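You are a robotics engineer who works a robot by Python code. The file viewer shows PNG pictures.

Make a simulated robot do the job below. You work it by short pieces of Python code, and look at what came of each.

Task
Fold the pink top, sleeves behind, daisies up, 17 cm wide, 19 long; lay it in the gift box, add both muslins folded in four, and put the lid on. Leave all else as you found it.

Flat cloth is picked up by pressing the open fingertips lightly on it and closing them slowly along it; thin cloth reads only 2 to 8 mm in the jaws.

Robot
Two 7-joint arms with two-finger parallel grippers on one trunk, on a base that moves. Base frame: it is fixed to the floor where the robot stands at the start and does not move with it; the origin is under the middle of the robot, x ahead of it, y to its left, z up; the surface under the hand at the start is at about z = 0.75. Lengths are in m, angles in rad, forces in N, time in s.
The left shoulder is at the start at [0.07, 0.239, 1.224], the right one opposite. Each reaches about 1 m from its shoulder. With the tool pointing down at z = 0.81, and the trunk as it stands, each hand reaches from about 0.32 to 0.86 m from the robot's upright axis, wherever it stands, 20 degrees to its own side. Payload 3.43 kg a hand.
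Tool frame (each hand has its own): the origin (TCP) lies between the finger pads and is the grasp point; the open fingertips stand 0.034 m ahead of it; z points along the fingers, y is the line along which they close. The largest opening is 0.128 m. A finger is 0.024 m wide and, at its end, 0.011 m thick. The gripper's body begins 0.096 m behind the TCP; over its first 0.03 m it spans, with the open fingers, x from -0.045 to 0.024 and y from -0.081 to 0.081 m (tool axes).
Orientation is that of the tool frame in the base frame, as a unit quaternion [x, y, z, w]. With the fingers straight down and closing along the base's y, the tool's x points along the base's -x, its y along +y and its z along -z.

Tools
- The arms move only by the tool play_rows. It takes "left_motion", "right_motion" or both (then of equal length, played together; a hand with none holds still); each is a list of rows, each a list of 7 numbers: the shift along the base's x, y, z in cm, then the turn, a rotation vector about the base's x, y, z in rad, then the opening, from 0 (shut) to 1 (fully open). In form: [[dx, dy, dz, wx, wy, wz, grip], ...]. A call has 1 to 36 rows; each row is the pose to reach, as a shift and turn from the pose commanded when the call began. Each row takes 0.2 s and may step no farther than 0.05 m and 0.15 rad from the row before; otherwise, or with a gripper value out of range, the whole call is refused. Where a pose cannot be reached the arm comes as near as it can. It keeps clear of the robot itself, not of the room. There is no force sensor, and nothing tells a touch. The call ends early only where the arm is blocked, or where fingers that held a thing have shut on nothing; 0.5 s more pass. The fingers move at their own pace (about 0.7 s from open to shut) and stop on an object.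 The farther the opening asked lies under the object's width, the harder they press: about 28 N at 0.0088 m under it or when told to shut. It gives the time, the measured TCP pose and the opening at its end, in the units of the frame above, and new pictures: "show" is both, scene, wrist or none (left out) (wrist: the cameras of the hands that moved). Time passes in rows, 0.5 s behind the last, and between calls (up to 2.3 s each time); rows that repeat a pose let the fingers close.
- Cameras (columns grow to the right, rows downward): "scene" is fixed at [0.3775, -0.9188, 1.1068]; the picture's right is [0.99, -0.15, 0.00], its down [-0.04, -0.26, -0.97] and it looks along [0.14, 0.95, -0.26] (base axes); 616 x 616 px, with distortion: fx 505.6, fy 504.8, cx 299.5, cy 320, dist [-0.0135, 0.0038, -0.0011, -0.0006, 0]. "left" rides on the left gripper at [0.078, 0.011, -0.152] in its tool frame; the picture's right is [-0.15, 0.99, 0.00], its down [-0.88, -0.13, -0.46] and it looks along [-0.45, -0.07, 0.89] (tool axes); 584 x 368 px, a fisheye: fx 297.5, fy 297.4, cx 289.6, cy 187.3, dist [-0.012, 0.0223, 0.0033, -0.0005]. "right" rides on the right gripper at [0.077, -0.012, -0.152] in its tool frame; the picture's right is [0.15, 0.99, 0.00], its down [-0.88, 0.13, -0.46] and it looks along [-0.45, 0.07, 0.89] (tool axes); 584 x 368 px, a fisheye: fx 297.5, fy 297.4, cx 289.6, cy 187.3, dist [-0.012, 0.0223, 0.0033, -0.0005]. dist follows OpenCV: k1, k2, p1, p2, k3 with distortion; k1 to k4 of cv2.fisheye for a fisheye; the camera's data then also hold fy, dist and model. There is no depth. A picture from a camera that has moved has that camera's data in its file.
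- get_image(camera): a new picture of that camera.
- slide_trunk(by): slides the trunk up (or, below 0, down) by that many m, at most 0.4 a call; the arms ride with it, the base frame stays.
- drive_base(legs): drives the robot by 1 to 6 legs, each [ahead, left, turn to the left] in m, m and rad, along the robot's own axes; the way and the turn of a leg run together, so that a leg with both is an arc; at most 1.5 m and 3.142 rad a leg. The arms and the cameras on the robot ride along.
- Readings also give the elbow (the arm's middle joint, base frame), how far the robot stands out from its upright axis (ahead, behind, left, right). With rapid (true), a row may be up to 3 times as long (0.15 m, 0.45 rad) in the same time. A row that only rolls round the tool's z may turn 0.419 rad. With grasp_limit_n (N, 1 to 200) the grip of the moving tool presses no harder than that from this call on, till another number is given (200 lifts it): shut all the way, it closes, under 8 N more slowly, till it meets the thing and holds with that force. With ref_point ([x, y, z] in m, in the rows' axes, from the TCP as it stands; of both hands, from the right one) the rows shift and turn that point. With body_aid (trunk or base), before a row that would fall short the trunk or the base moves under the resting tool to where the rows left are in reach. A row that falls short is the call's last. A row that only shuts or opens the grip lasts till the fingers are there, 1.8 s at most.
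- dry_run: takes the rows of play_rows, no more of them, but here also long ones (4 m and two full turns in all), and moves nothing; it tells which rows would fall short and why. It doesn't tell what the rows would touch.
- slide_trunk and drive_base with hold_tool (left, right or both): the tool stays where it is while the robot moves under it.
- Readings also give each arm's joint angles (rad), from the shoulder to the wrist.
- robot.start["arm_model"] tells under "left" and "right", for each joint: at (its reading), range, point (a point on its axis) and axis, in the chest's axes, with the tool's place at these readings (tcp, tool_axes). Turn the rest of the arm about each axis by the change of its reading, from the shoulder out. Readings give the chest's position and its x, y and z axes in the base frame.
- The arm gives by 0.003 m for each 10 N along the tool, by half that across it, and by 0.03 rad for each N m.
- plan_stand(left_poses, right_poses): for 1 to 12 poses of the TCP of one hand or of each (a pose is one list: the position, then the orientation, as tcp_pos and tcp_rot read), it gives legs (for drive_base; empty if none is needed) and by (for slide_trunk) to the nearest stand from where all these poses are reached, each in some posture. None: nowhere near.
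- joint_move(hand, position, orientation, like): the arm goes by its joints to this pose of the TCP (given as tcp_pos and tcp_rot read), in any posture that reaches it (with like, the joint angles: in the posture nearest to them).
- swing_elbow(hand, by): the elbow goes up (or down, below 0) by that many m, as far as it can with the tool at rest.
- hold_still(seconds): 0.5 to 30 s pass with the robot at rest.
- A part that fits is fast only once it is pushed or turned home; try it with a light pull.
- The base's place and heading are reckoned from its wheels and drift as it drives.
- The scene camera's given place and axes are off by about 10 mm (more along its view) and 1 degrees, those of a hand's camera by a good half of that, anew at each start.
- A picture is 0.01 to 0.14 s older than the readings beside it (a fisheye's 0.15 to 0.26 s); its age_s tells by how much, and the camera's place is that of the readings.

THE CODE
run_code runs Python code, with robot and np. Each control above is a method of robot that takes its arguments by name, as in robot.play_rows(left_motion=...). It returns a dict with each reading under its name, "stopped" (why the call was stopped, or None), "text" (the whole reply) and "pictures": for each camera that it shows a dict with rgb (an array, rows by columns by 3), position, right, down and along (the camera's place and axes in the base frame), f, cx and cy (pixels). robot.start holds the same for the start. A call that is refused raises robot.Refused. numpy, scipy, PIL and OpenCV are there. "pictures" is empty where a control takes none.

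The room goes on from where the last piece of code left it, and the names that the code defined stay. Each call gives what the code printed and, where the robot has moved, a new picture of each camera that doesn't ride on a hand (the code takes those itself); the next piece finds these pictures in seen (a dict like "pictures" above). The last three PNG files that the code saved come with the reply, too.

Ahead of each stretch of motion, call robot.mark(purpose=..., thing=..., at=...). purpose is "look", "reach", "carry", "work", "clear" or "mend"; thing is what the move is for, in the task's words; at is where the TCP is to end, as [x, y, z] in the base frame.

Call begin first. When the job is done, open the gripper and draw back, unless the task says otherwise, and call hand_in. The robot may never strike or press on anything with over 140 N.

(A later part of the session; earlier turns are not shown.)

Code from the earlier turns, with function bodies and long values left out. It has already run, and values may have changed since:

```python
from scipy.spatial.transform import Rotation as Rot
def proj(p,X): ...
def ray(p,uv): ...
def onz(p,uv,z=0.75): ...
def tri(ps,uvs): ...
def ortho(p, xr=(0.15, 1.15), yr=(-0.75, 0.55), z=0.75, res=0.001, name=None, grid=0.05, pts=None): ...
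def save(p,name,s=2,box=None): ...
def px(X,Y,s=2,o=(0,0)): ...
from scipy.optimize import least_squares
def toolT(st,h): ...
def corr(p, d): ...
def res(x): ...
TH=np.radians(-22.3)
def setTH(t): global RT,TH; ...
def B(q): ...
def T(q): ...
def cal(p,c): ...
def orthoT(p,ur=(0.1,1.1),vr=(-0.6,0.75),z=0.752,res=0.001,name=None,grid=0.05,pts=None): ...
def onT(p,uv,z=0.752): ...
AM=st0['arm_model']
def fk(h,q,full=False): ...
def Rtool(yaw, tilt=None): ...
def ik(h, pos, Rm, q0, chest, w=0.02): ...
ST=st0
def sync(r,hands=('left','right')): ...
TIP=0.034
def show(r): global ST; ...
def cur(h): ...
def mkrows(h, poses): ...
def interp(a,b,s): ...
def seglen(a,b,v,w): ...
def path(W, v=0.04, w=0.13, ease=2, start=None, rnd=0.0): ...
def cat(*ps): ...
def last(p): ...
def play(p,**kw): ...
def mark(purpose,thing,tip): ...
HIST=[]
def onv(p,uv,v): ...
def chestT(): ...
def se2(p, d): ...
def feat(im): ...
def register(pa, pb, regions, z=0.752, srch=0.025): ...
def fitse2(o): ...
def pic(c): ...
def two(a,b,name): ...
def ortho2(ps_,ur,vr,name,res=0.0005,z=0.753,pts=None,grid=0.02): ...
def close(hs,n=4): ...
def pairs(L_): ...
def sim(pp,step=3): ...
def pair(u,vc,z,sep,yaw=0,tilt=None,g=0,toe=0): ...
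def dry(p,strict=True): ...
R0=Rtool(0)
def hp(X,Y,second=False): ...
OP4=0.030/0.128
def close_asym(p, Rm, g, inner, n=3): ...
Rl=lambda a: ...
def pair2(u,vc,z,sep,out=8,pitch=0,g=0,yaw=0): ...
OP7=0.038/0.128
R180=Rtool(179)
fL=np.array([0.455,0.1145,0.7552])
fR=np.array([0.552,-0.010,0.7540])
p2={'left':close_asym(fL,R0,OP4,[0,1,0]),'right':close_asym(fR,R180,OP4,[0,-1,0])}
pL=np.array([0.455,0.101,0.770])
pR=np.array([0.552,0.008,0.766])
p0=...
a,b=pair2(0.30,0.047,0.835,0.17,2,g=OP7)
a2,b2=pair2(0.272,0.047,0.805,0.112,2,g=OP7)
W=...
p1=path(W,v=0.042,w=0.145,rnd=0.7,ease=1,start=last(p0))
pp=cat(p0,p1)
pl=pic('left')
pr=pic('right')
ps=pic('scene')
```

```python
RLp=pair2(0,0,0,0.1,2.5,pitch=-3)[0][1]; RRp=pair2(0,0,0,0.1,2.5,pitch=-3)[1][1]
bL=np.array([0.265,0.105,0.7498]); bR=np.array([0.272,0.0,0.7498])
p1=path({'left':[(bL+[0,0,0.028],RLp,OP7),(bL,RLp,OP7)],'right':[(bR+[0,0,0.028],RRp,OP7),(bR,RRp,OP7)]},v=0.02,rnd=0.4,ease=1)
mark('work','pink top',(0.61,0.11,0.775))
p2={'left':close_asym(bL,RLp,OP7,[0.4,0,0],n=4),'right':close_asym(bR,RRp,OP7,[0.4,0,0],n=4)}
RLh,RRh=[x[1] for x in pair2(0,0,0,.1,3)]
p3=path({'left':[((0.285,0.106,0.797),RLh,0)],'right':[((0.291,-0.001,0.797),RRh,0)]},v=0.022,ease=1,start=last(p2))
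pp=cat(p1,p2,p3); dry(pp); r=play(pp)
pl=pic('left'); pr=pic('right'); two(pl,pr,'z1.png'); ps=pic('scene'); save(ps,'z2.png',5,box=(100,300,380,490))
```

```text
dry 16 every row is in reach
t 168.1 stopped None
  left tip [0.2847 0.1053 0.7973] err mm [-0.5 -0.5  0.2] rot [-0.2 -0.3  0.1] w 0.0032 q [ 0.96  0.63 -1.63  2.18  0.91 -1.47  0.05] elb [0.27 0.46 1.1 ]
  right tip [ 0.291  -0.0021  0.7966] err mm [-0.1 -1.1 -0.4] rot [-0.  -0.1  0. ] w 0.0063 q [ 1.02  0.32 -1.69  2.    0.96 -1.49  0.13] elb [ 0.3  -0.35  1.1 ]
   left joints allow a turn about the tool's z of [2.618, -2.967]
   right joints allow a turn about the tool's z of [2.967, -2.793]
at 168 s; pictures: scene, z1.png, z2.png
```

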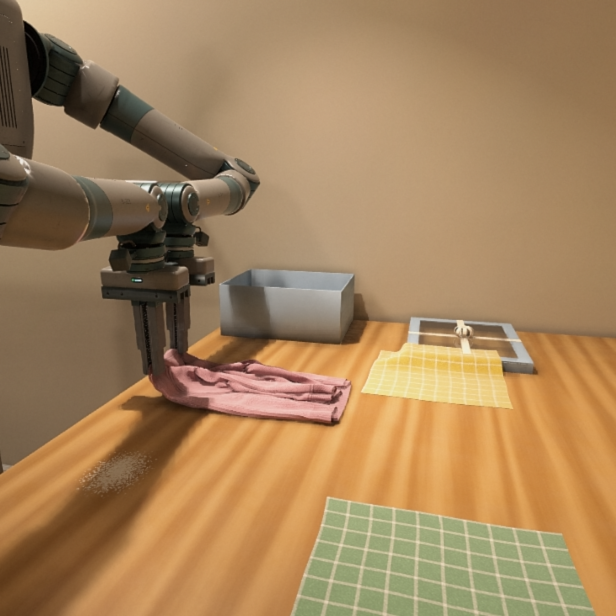

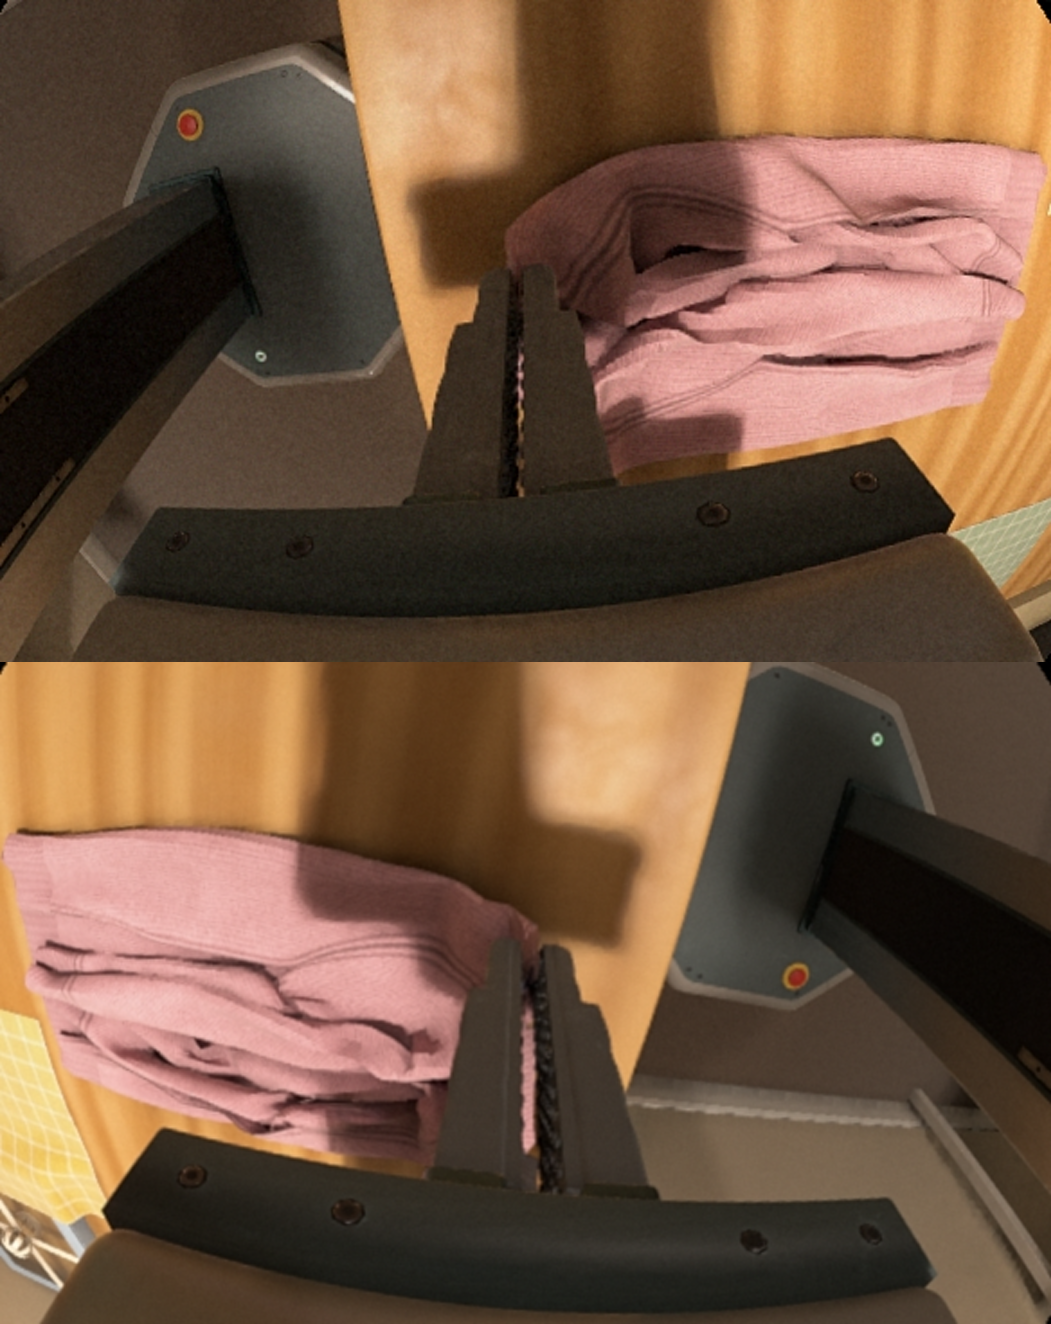

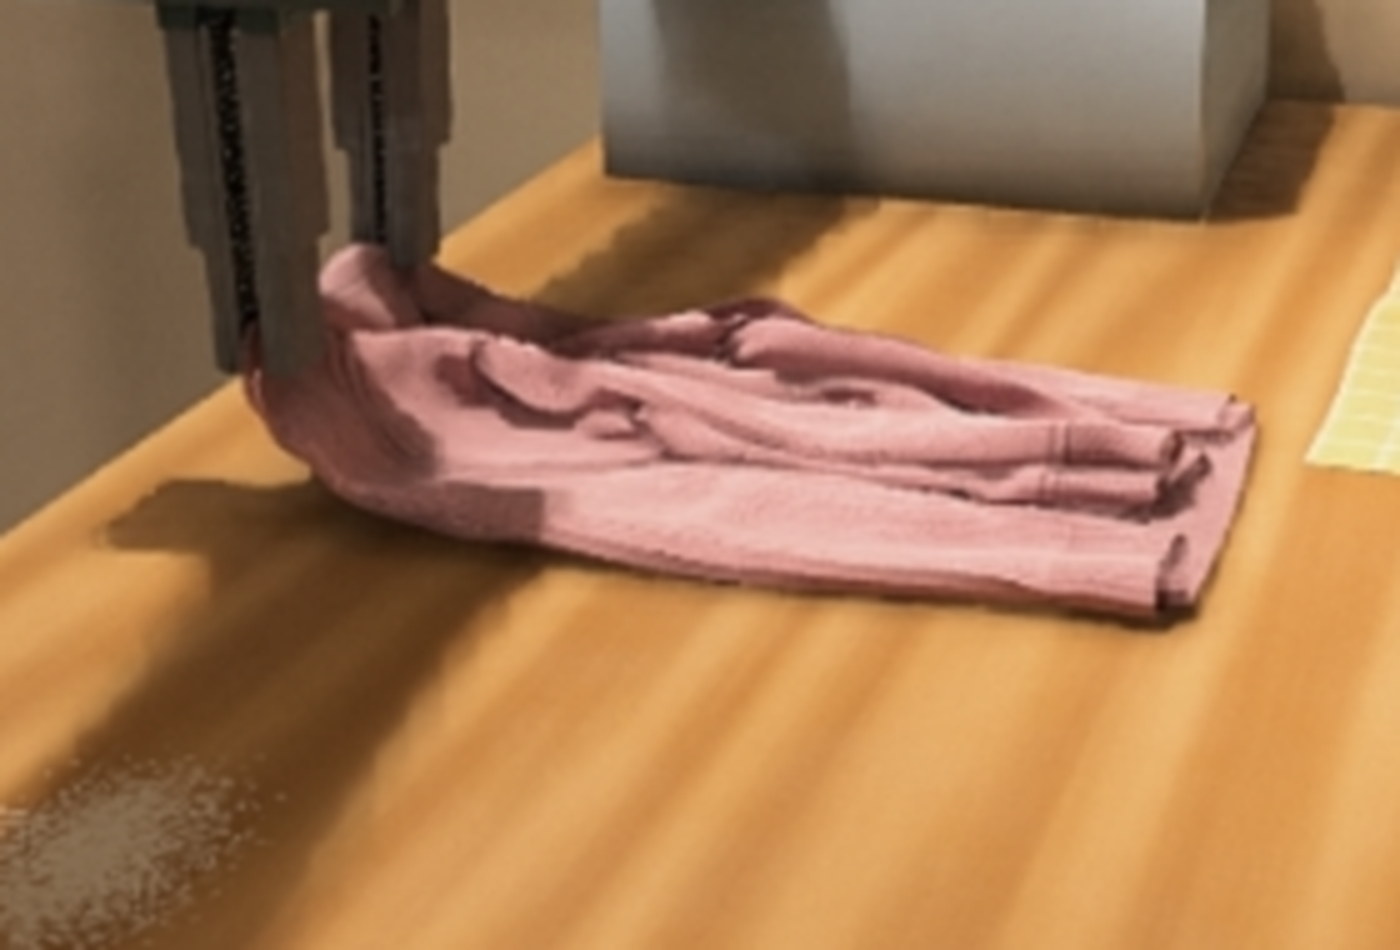

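```python
def pr3(u,vc,z,du,pitch=0,g=0):
    a,b=pair2(u,vc,z,0.108,3,pitch,g); return ((a[0]+[du,0,0],a[1],g),(b[0]-[du,0,0],b[1],g))
Wf=pairs([pr3(0.335,0.053,0.862,-0.002),pr3(0.41,0.054,0.905,0),pr3(0.485,0.055,0.903,0.001),pr3(0.55,0.055,0.862,0.002),pr3(0.58,0.056,0.82,0.003),pr3(0.59,0.056,0.792,0.003)])
pp=path(Wf,v=0.025,rnd=0.8,ease=1); dry(pp); r=play(pp)
pl=pic('left'); pr=pic('right'); two(pl,pr,'z1.png'); ps=pic('scene'); save(ps,'z2.png',6,box=(180,310,400,470))
ortho2([pl,pr,ps],(0.38,0.68),(-0.07,0.18),'z3.png',res=0.0005,grid=0.02,z=0.765)
```

```text
dry 18 every row is in reach
t 172.2 stopped None
  left tip [0.5929 0.1099 0.7918] err mm [-0.3  0.1 -0.3] rot [-0.2 -0.3  0. ] w 0.0032 q [ 1.14  0.36 -1.49  1.15  1.26 -1.3  -0.74] elb [0.35 0.35 1.15]
  right tip [0.5877 0.0015 0.7903] err mm [ 0.8 -0.5 -1.7] rot [0.  0.2 0. ] w 0.0063 q [ 1.17  0.05 -1.54  0.92  1.27 -1.3  -0.71] elb [ 0.35 -0.24  1.15]
   left joints allow a turn about the tool's z of [2.269, -2.967]
   right joints allow a turn about the tool's z of [2.967, -2.269]
at 174 s; pictures: scene, z1.png, z2.png, z3.png
```

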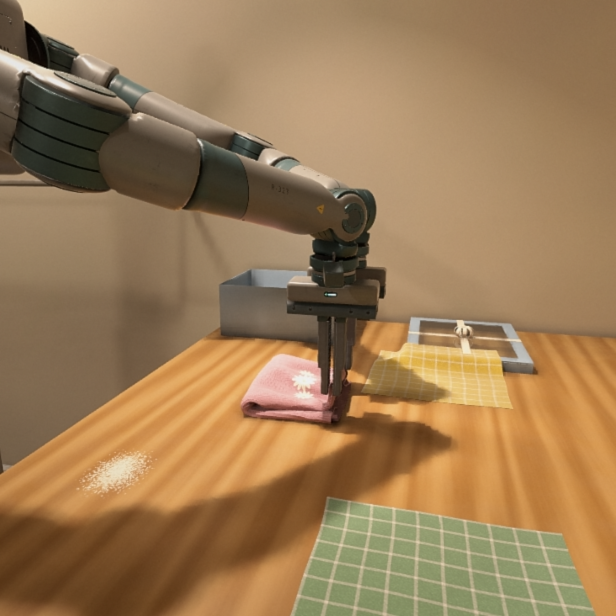

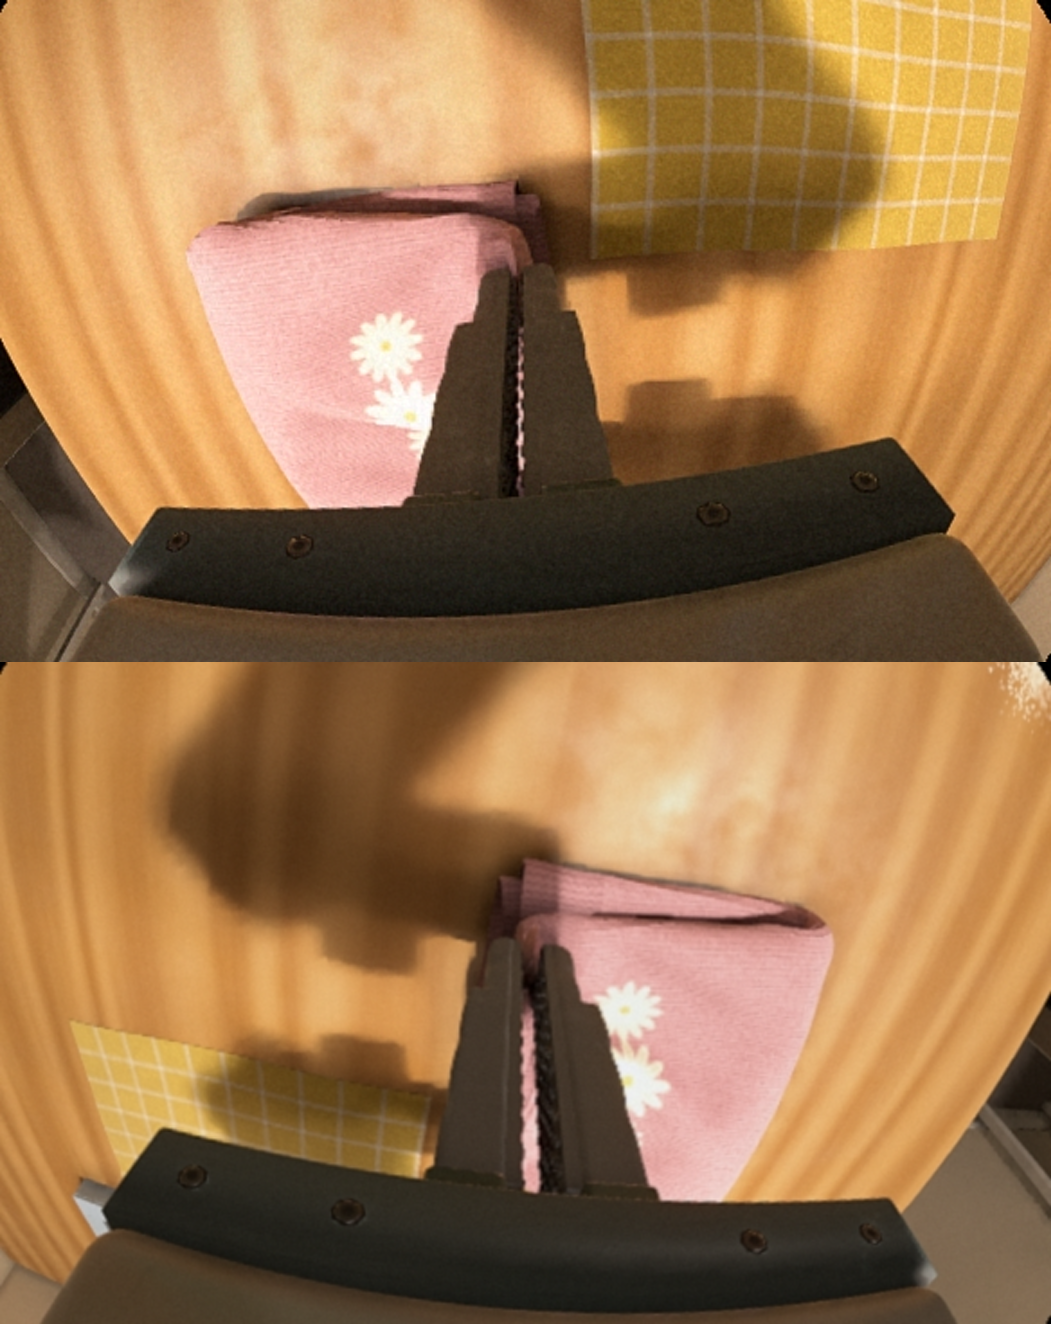

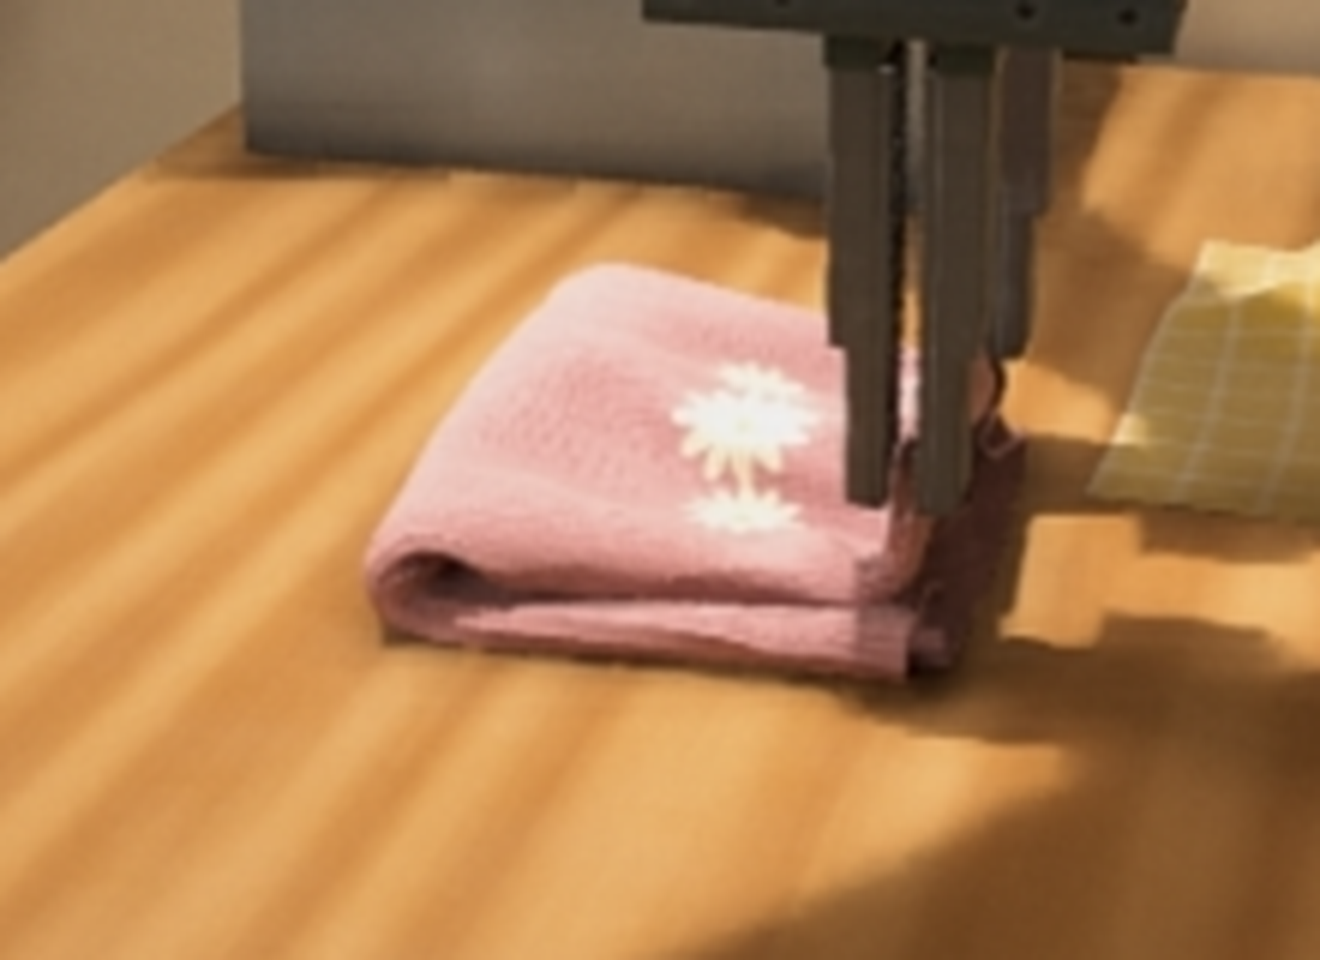

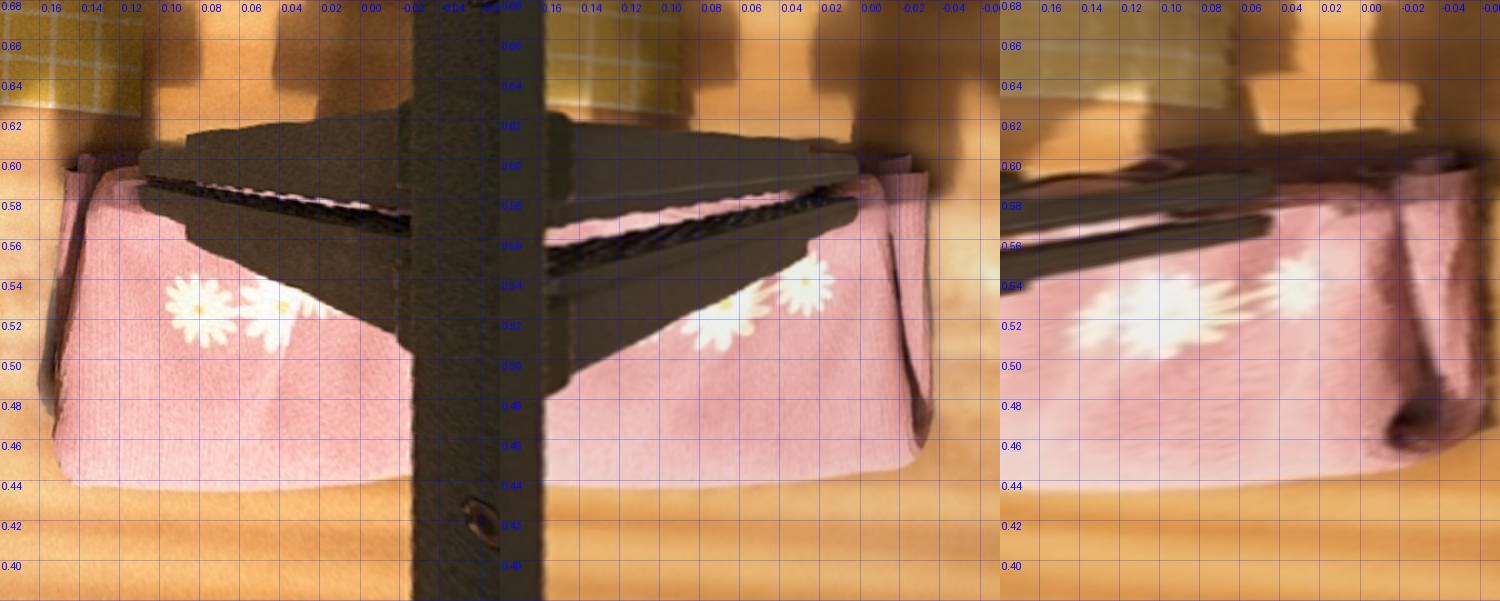

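```python
mark('clear','pink top',(0.66,0.11,0.80))
p1=path(pairs([pr3(0.603,0.056,0.781,0.003)]),v=0.012,ease=0)
p2=pairs([pr3(0.607,0.056,0.781,0.003,g=0.13),pr3(0.612,0.056,0.781,0.003,g=0.2),pr3(0.620,0.056,0.780,0.003,-2,g=0.22)])
p3=path(pairs([pr3(0.645,0.056,0.775,0.002,-9,g=0.22),pr3(0.668,0.056,0.771,0.0,-15,g=0.22),pr3(0.672,0.056,0.80,0.0,-15,g=0.22)]),v=0.014,rnd=0.4,ease=0,start=last(p2))
p4=path(pairs([pair2(0.63,0.056,0.86,0.14,3,-8,g=0.3)]),v=0.035,ease=1,start=last(p3))
pp=cat(p1,p2,p3,p4); dry(pp); r=play(pp)
pl=pic('left'); pr=pic('right'); two(pl,pr,'z1.png'); ps=pic('scene'); save(ps,'z2.png',6,box=(180,310,400,470))
ortho2([pl,pr,ps],(0.38,0.68),(-0.07,0.18),'z3.png',res=0.0005,grid=0.02,z=0.765)
```

```text
dry 15 every row is in reach
t 177.5 stopped None
  left tip [0.6302 0.1257 0.8598] err mm [ 0.  -0.3 -0.2] rot [-0.1 -0.3  0.2] w 0.038 q [ 1.23  0.43 -1.48  1.28  1.2  -1.3  -0.67] elb [0.35 0.38 1.19]
  right tip [ 0.6309 -0.0149  0.8586] err mm [ 1.1 -0.9 -1.4] rot [-0.   0.3  0.1] w 0.0372 q [ 1.26  0.13 -1.53  1.05  1.22 -1.29 -0.65] elb [ 0.36 -0.27  1.19]
   left joints allow a turn about the tool's z of [2.269, -4.538]
   right joints allow a turn about the tool's z of [4.189, -2.269]
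at 178 s; pictures: scene, z1.png, z2.png, z3.png
```

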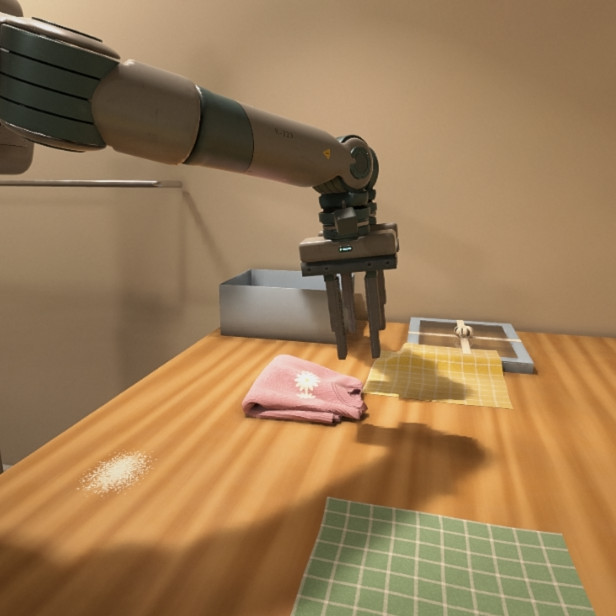

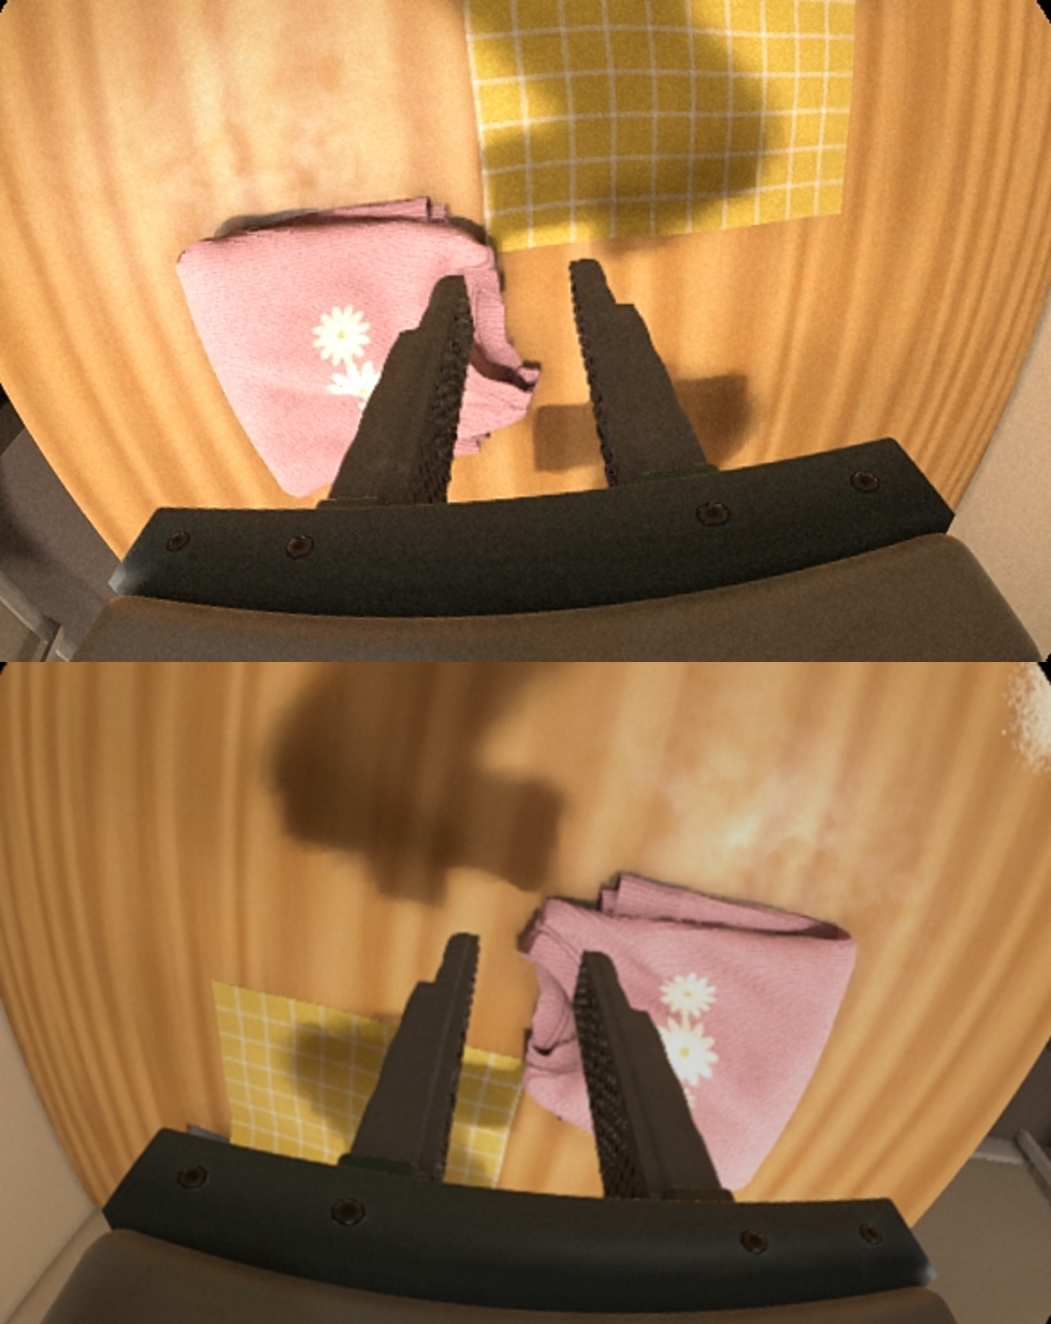

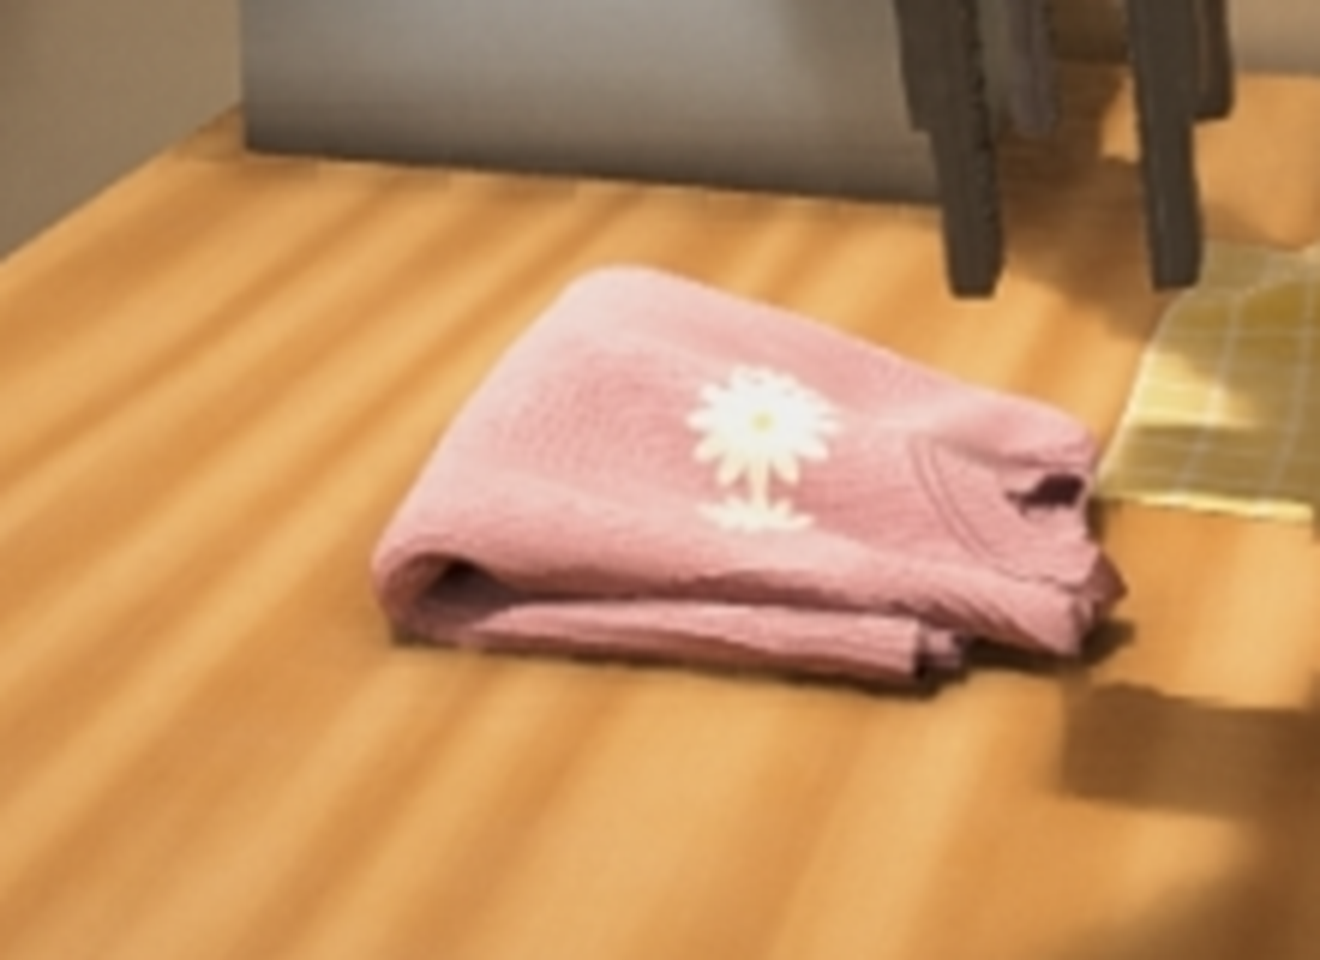

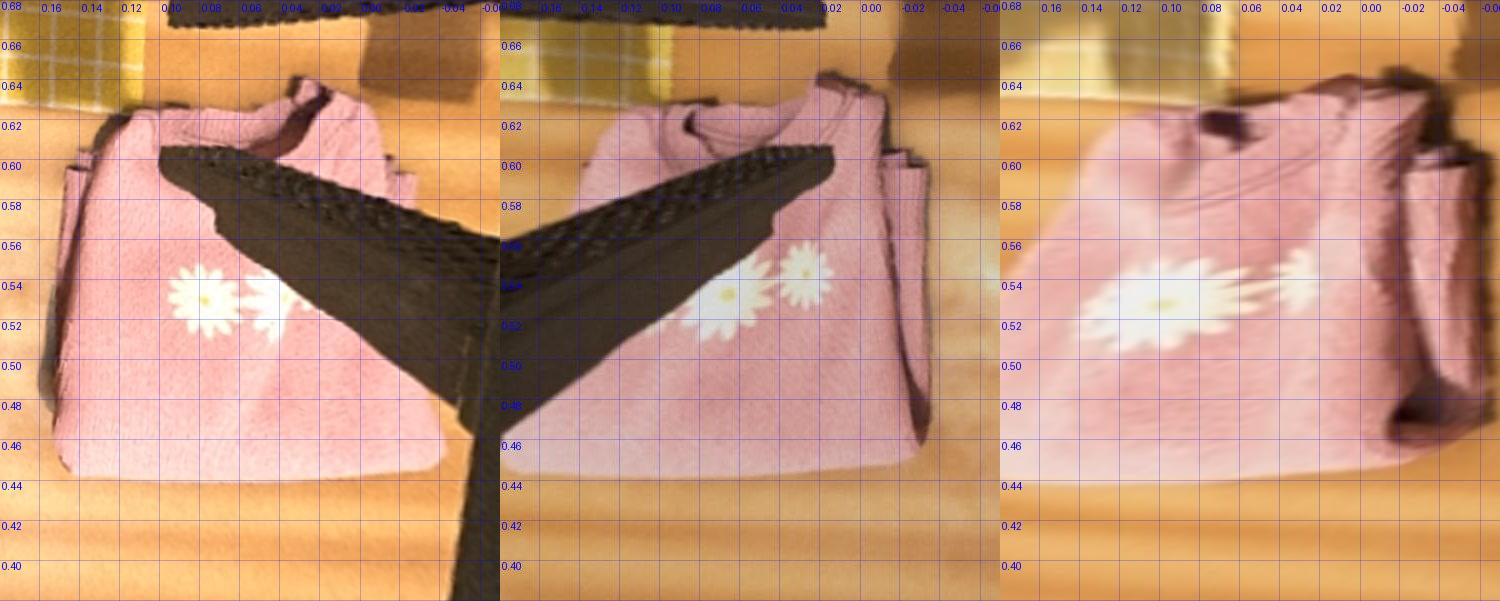

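```python
def ikS(h,tip,Rm,q0,stand,zc,w=0.02,elbow_pref=None,we=0.0):
    # stand=(u,v,heading deg) in the table frame; returns q, error, joint points in the table frame
    Rz=Rot.from_euler('z',stand[2],degrees=True).as_matrix(); ch=np.array([stand[0],stand[1],zc])+Rz@[0.004,0,0]
    pos=Rz.T@(np.asarray(tip)-Rm[:,2]*TIP-ch); Rr=Rz.T@Rm
    rg=np.array(AM[h]['range']); mid=rg.mean(1); half=(rg[:,1]-rg[:,0])/2
    def f(q):
        t,Rt,pts,_=fk(h,q,True)
        e=[we*(Rz@pts[3]+ch-elbow_pref[1])@elbow_pref[0]] if elbow_pref else []
        return np.r_[(t-pos)*100,Rot.from_matrix(Rt@Rr.T).as_rotvec()*30,3*np.maximum(0,np.abs(q-mid)-half+0.15),w*10*(q-q0),e]
    s=least_squares(f,np.clip(q0,rg[:,0]+1e-3,rg[:,1]-1e-3),bounds=(rg[:,0],rg[:,1]))
    t,Rt,pts,_=fk(h,s.x,True)
    return s.x,np.linalg.norm(s.fun[:6])/100,pts@Rz.T+ch
def pairB(u,vc,z,sep=0.12,lean=0,pitch=0,g=0,out=2):
    Rp=Rot.from_euler('y',pitch,degrees=True).as_matrix()
    return (np.array([u,vc+sep/2,z]),Rp@Rtool(-90,[lean-out,0,0]),g),(np.array([u,vc-sep/2,z]),Rp@Rtool(90,[lean+out,0,0]),g)
BV=0.478
KP=[pairB(0.47,0.058,0.755),pairB(0.52,0.06,0.88,pitch=-10),pairB(0.54,0.08,1.0,pitch=-15),pairB(0.51,0.22,1.09,lean=7,pitch=-15),pairB(0.49,0.36,1.095,lean=12,pitch=-15),pairB(0.485,BV,1.09,lean=15,pitch=-15),pairB(0.485,BV,0.95,lean=15,pitch=-15),pairB(0.42,BV,0.87,lean=15,pitch=-10),pairB(0.335,BV,0.79,lean=15,pitch=-5)]
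for stand,zc in [((-0.08,0.05,20),1.44),((-0.05,0.0,30),1.44),((-0.02,-0.03,35),1.44),((-0.05,0.05,20),1.40)]:
  print(stand,zc)
  for qinit in ['out','down']:
    for i,h in enumerate(['left','right']):
        if h=='right' and qinit=='down': continue
        q=np.array(ST[h+'_joint angles'])
        if qinit=='down': q,_,_=ikS(h,KP[0][i][0],KP[0][i][1],q,stand,zc,elbow_pref=(np.array([0,0,1.]),np.array([0,0,0.9])),we=5)
        o=[];E=[]
        for k in KP:
            q,e,pts=ikS(h,k[i][0],k[i][1],q,stand,zc); o.append(pts[3]); E.append(e)
        o=np.array(o); print('  ',qinit,h,'elbow v',o[:,1].round(2),'z',o[:,2].round(2),'err',round(max(E),3),'q',q.round(2))
```

```text
(-0.08, 0.05, 20) 1.44
   out left elbow v [0.32 0.38 0.43 0.54 0.61 0.66 0.63 0.63 0.63] z [1.18 1.23 1.29 1.35 1.37 1.38 1.31 1.27 1.24] err 0.0 q [ 0.95  0.71 -1.73  1.56  0.79 -1.13 -0.75]
   out right elbow v [-0.29 -0.32 -0.32 -0.22 -0.1   0.    0.    0.01  0.02] z [1.2  1.25 1.3  1.32 1.31 1.31 1.24 1.2  1.15] err 0.0 q [ 0.81 -0.08 -1.61  1.17  0.71 -1.05  0.18]
   down left elbow v [0.26 0.28 0.3  0.49 0.58 0.63 0.6  0.6  0.6 ] z [1.11 1.11 1.13 1.23 1.25 1.27 1.21 1.18 1.16] err 0.0 q [ 0.61  0.68 -1.18  1.56  0.61 -1.34 -1.02]
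(-0.05, 0.0, 30) 1.44
   out left elbow v [0.3  0.36 0.41 0.51 0.57 0.61 0.58 0.58 0.58] z [1.17 1.23 1.28 1.35 1.37 1.37 1.3  1.27 1.23] err 0.0 q [ 0.98  0.61 -1.73  1.44  0.83 -1.1  -0.95]
   out right elbow v [-0.3  -0.33 -0.32 -0.2  -0.08  0.01  0.01  0.01  0.02] z [1.2  1.25 1.3  1.31 1.3  1.3  1.24 1.19 1.14] err 0.0 q [ 0.8  -0.03 -1.55  1.19  0.65 -1.08  0.31]
   down left elbow v [0.24 0.27 0.3  0.45 0.53 0.57 0.54 0.54 0.54] z [1.11 1.12 1.14 1.22 1.24 1.26 1.2  1.17 1.15] err 0.0 q [ 0.65  0.57 -1.15  1.44  0.6  -1.33 -1.23]
(-0.02, -0.03, 35) 1.44
   out left elbow v [0.3  0.36 0.4  0.5  0.56 0.58 0.56 0.56 0.55] z [1.17 1.22 1.28 1.35 1.37 1.37 1.3  1.26 1.23] err 0.0 q [ 0.99  0.58 -1.73  1.4   0.84 -1.07 -1.05]
   out right elbow v [-0.31 -0.33 -0.32 -0.19 -0.07  0.02  0.01  0.02  0.02] z [1.19 1.24 1.29 1.3  1.29 1.3  1.23 1.18 1.14] err 0.0 q [ 0.78 -0.03 -1.53  1.19  0.61 -1.11  0.38]
   down left elbow v [0.22 0.24 0.26 0.44 0.51 0.54 0.51 0.51 0.51] z [1.09 1.1  1.12 1.22 1.24 1.26 1.2  1.17 1.15] err 0.0 q [ 0.66  0.54 -1.15  1.4   0.6  -1.31 -1.33]
(-0.05, 0.05, 20) 1.4
   out left elbow v [0.37 0.41 0.45 0.55 0.63 0.67 0.66 0.66 0.66] z [1.14 1.2  1.26 1.33 1.35 1.35 1.28 1.25 1.22] err 0.0 q [ 0.97  0.81 -1.72  1.75  0.77 -1.21 -0.71]
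   out right elbow v [-0.31 -0.34 -0.33 -0.21 -0.09  0.01  0.    0.01  0.01] z [1.17 1.23 1.28 1.3  1.29 1.29 1.22 1.17 1.12] err 0.0 q [ 0.85 -0.07 -1.63  1.34  0.69 -1.16  0.3 ]
   down left elbow v [0.26 0.27 0.37 0.52 0.61 0.66 0.64 0.64 0.64] z [1.04 1.05 1.12 1.24 1.26 1.28 1.22 1.19 1.16] err 0.0 q [ 0.71  0.8  -1.34  1.75  0.68 -1.36 -0.88]
at 178 s; pictures: none, as the robot has not moved
```

```python
def evalS(stand,zc,KP,verbose=False):
    res_={}
    for i,h in enumerate(['left','right']):
        q=np.array(ST[h+'_joint angles']); o=[];E=[];Q=[]
        for k in KP:
            q,e,pts=ikS(h,k[i][0],k[i][1],q,stand,zc); o.append(pts[3]); E.append(e); Q.append(q)
        res_[h]=(np.array(o),max(E),np.array(Q))
    l,r_=res_['left'],res_['right']
    print(stand,zc,'L elbow v',l[0][:,1].round(2),'min q4',l[2][:,3].min().round(2),r_[2][:,3].min().round(2),'err',round(l[1],3),round(r_[1],3),'R q2',r_[2][:,1].min().round(2),'q7',l[2][:,6].min().round(2),r_[2][:,6].max().round(2))
KP2=[KP[i] for i in [0,2,4,5,6,8]]
for stand in [(-0.08,-0.08,30),(-0.05,-0.1,35),(-0.03,-0.12,35),(0.0,-0.12,40),(0.0,-0.16,40),(0.03,-0.16,45),(0.02,-0.14,30)]:
    for zc in [1.32,1.40]: evalS(stand,zc,KP2)
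```

```text
(-0.08, -0.08, 30) 1.32 L elbow v [0.32 0.38 0.51 0.53 0.52 0.54] min q4 1.15 1.11 err 0.0 0.0 R q2 -0.15 q7 -1.29 0.27
(-0.08, -0.08, 30) 1.4 L elbow v [0.27 0.37 0.51 0.53 0.51 0.52] min q4 0.91 0.87 err 0.0 0.0 R q2 -0.21 q7 -1.27 0.24
(-0.05, -0.1, 35) 1.32 L elbow v [0.31 0.37 0.49 0.51 0.5  0.52] min q4 1.2 1.16 err 0.0 0.0 R q2 -0.11 q7 -1.35 0.37
(-0.05, -0.1, 35) 1.4 L elbow v [0.27 0.36 0.49 0.51 0.49 0.49] min q4 0.97 0.94 err 0.0 0.0 R q2 -0.17 q7 -1.33 0.33
(-0.03, -0.12, 35) 1.32 L elbow v [0.32 0.38 0.49 0.5  0.49 0.51] min q4 1.29 1.09 err 0.0 0.0 R q2 -0.18 q7 -1.37 0.39
(-0.03, -0.12, 35) 1.4 L elbow v [0.28 0.37 0.49 0.5  0.48 0.48] min q4 1.07 0.85 err 0.0 0.0 R q2 -0.25 q7 -1.35 0.36
(0.0, -0.12, 40) 1.32 L elbow v [0.32 0.38 0.48 0.5  0.49 0.5 ] min q4 1.32 1.22 err 0.0 0.0 R q2 -0.09 q7 -1.38 0.52
(0.0, -0.12, 40) 1.4 L elbow v [0.29 0.37 0.48 0.49 0.47 0.48] min q4 1.12 1.01 err 0.0 0.0 R q2 -0.15 q7 -1.37 0.48
(0.0, -0.16, 40) 1.32 L elbow v [0.3  0.36 0.45 0.46 0.45 0.46] min q4 1.2 1.01 err 0.0 0.0 R q2 -0.2 q7 -1.5 0.52
(0.0, -0.16, 40) 1.4 L elbow v [0.27 0.35 0.45 0.45 0.43 0.44] min q4 1.09 0.74 err 0.0 0.0 R q2 -0.28 q7 -1.5 0.48
(0.03, -0.16, 45) 1.32 L elbow v [0.3  0.36 0.45 0.45 0.44 0.45] min q4 1.21 1.14 err 0.0 0.0 R q2 -0.12 q7 -1.51 0.66
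(0.03, -0.16, 45) 1.4 L elbow v [0.27 0.35 0.44 0.45 0.43 0.43] min q4 1.1 0.91 err 0.0 0.0 R q2 -0.18 q7 -1.52 0.59
(0.02, -0.14, 30) 1.32 L elbow v [0.36 0.41 0.5  0.51 0.51 0.51] min q4 1.52 0.92 err 0.0 0.001 R q2 -0.38 q7 -1.34 0.48
(0.02, -0.14, 30) 1.4 L elbow v [0.33 0.4  0.5  0.51 0.5  0.49] min q4 1.38 0.76 err 0.0 0.013 R q2 -0.4 q7 -1.3 0.43
at 178 s; pictures: none, as the robot has not moved
```

```python
idx=[i for i,(c,p,s) in enumerate(HIST) if c=='right' and abs(s['time']-64.0)<0.3]
p=cal(HIST[idx[0]][1],'right')
print('leg R',onT(p,hp(290,793,True),0.0).round(3),'leg L',onT(p,hp(776,878,True),0.0).round(3),'wall foot',onT(p,hp(830,850,True),0.0).round(3),onT(p,hp(868,700,True),0.0).round(3))
ims=[]
for t0,c in [(29.2,'left'),(29.2,'right'),(120.2,'right')]:
    i=[i for i,(cc,p,s) in enumerate(HIST) if cc==c and abs(s['time']-t0)<0.3][0]; ims.append(cal(HIST[i][1],c))
ortho2(ims,(-1.0,0.5),(-1.0,0.8),'z1.png',res=0.003,grid=0.2,z=0.0)
ortho2(ims[:2],(-0.6,0.4),(-0.6,0.6),'z2.png',res=0.002,grid=0.1,z=0.2)
```

```text
leg R [[ 0.28 -0.38  0.  ]] leg L [[ 0.304  0.547 -0.   ]] wall foot [[0.221 0.652 0.   ]] [[-0.093  0.658  0.   ]]
at 178 s; pictures: z1.png, z2.png
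```

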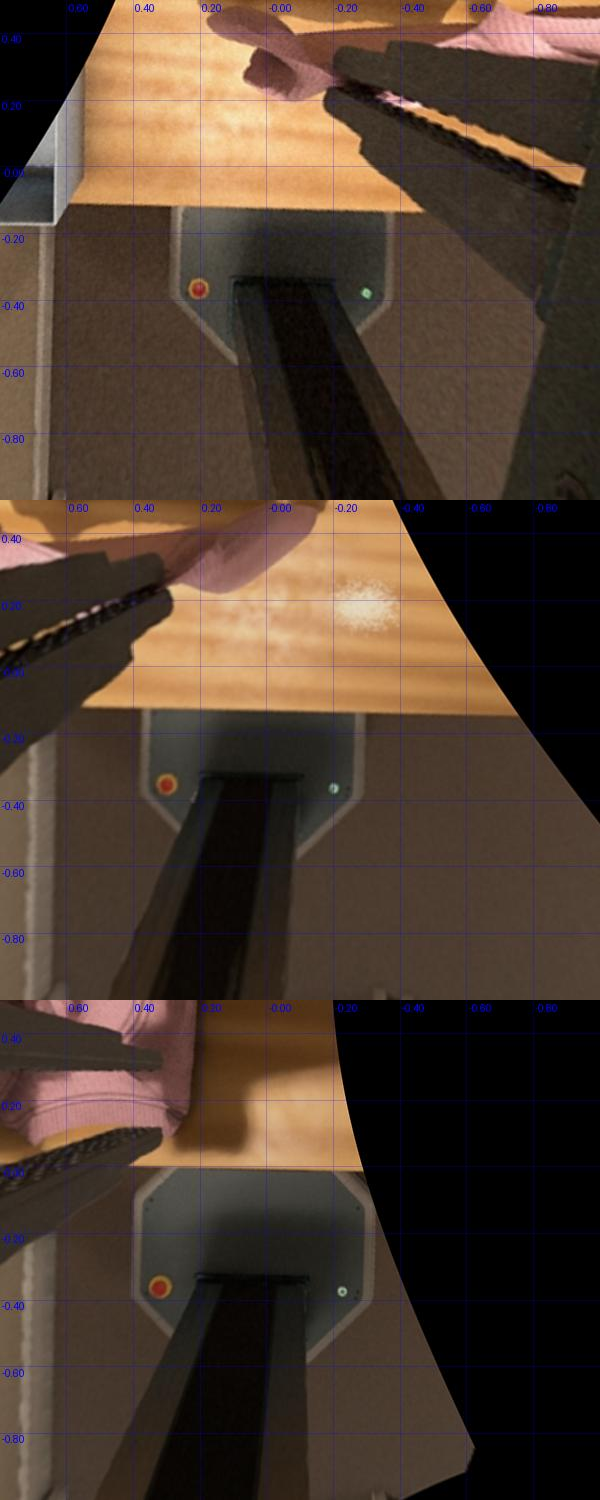

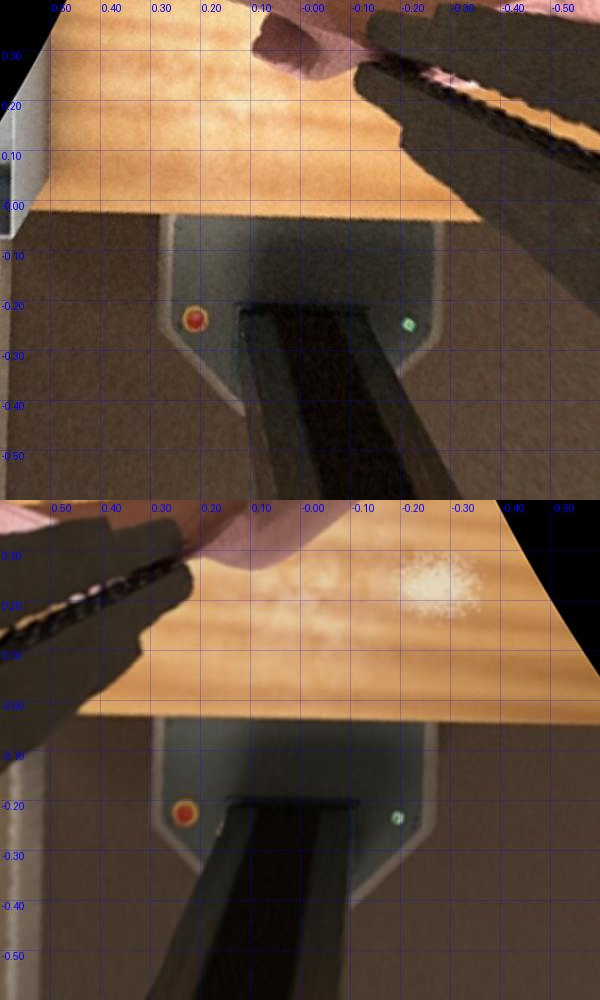

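```python
def standT(): 
    x,y,hd=ST['robot x, y, heading']; return np.r_[T([x,y,0])[:2],np.degrees(hd-TH)]
def drive_to(goal,**kw):
    s=standT(); turn=np.radians(goal[2]-s[2]); d=np.r_[np.array(goal[:2])-s[:2],0]
    half=turn/2; k=half/np.sin(half) if abs(half)>1e-4 else 1
    c=Rot.from_euler('z',-np.radians(s[2])-half).apply(d)*k
    r=robot.drive_base(legs=[[float(c[0]),float(c[1]),float(turn)]],**kw); show(r); sync(r); print('stand',standT().round(3)); return r
def sim(pp,step=3):
    for h in pp:
        q=np.array(ST[h+'_joint angles']); els=[]; worst=0; Q=[]
        for p,Rm,g in pp[h][::step]+[pp[h][-1]]:
            q,e,pts=ikS(h,p,Rm,q,standT(),ST['chest position'][2]); els.append(pts[3]); worst=max(worst,e); Q.append(q)
        els=np.array(els); Q=np.array(Q); print(h,'q end',q.round(2),'q4',Q[:,3].min().round(2),Q[:,3].max().round(2),'elbow min',els.min(0).round(2),'max',els.max(0).round(2),'err',round(worst,4))
mark('reach','pink top',(0.463,0.122,0.757))
OP8=0.044/0.128
pp=path(pairs([pairB(0.465,0.0585,0.83,0.127,g=OP8,out=1)]),v=0.042,ease=1); dry(pp); r=play(pp)
pl_b=pic('left'); pr_b=pic('right')
r=drive_to((-0.02,-0.135,39),hold_tool='both')
pl=pic('left'); pr=pic('right'); two(pl,pr,'z1.png'); ps=pic('scene')
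ortho2([pl_b,pr_b,pl,pr],(0.36,0.70),(-0.07,0.18),'z3.png',res=0.0006,grid=0.02,z=0.765)
```

```text
dry 5 every row is in reach
t 179.4 stopped None
  left tip [0.4644 0.1218 0.8297] err mm [-0.9 -0.  -0.3] rot [-0.3 -0.5  0.1] w 0.0441 q [ 1.14  0.56 -1.54  1.74  1.17 -1.41 -0.34] elb [0.32 0.43 1.16]
  right tip [ 0.4658 -0.006   0.8284] err mm [ 0.9 -1.  -1.6] rot [0.  0.1 0.1] w 0.043 q [ 1.18  0.25 -1.59  1.54  1.19 -1.43 -0.28] elb [ 0.34 -0.32  1.16]
   left joints allow a turn about the tool's z of [2.618, -3.84]
   right joints allow a turn about the tool's z of [3.84, -2.793]
t 185.8 stopped None
  left tip [0.4638 0.1258 0.829 ] err mm [-1.5  3.7 -1. ] rot [ 0.2 -0.4  0.5] w 0.0441 q [ 1.19  0.05 -1.65  1.46  1.2  -1.42 -0.79] elb [0.2  0.34 1.16]
  right tip [ 0.4651 -0.0013  0.8283] err mm [ 0.3  3.5 -1.7] rot [0.3 0.2 0.5] w 0.043 q [ 1.03  0.8  -1.54  2.11  1.05 -1.44  0.44] elb [ 0.58 -0.32  1.15]
stand [-2.2000e-02 -1.3600e-01  3.8916e+01]
at 186 s; pictures: scene, z1.png, z3.png
```

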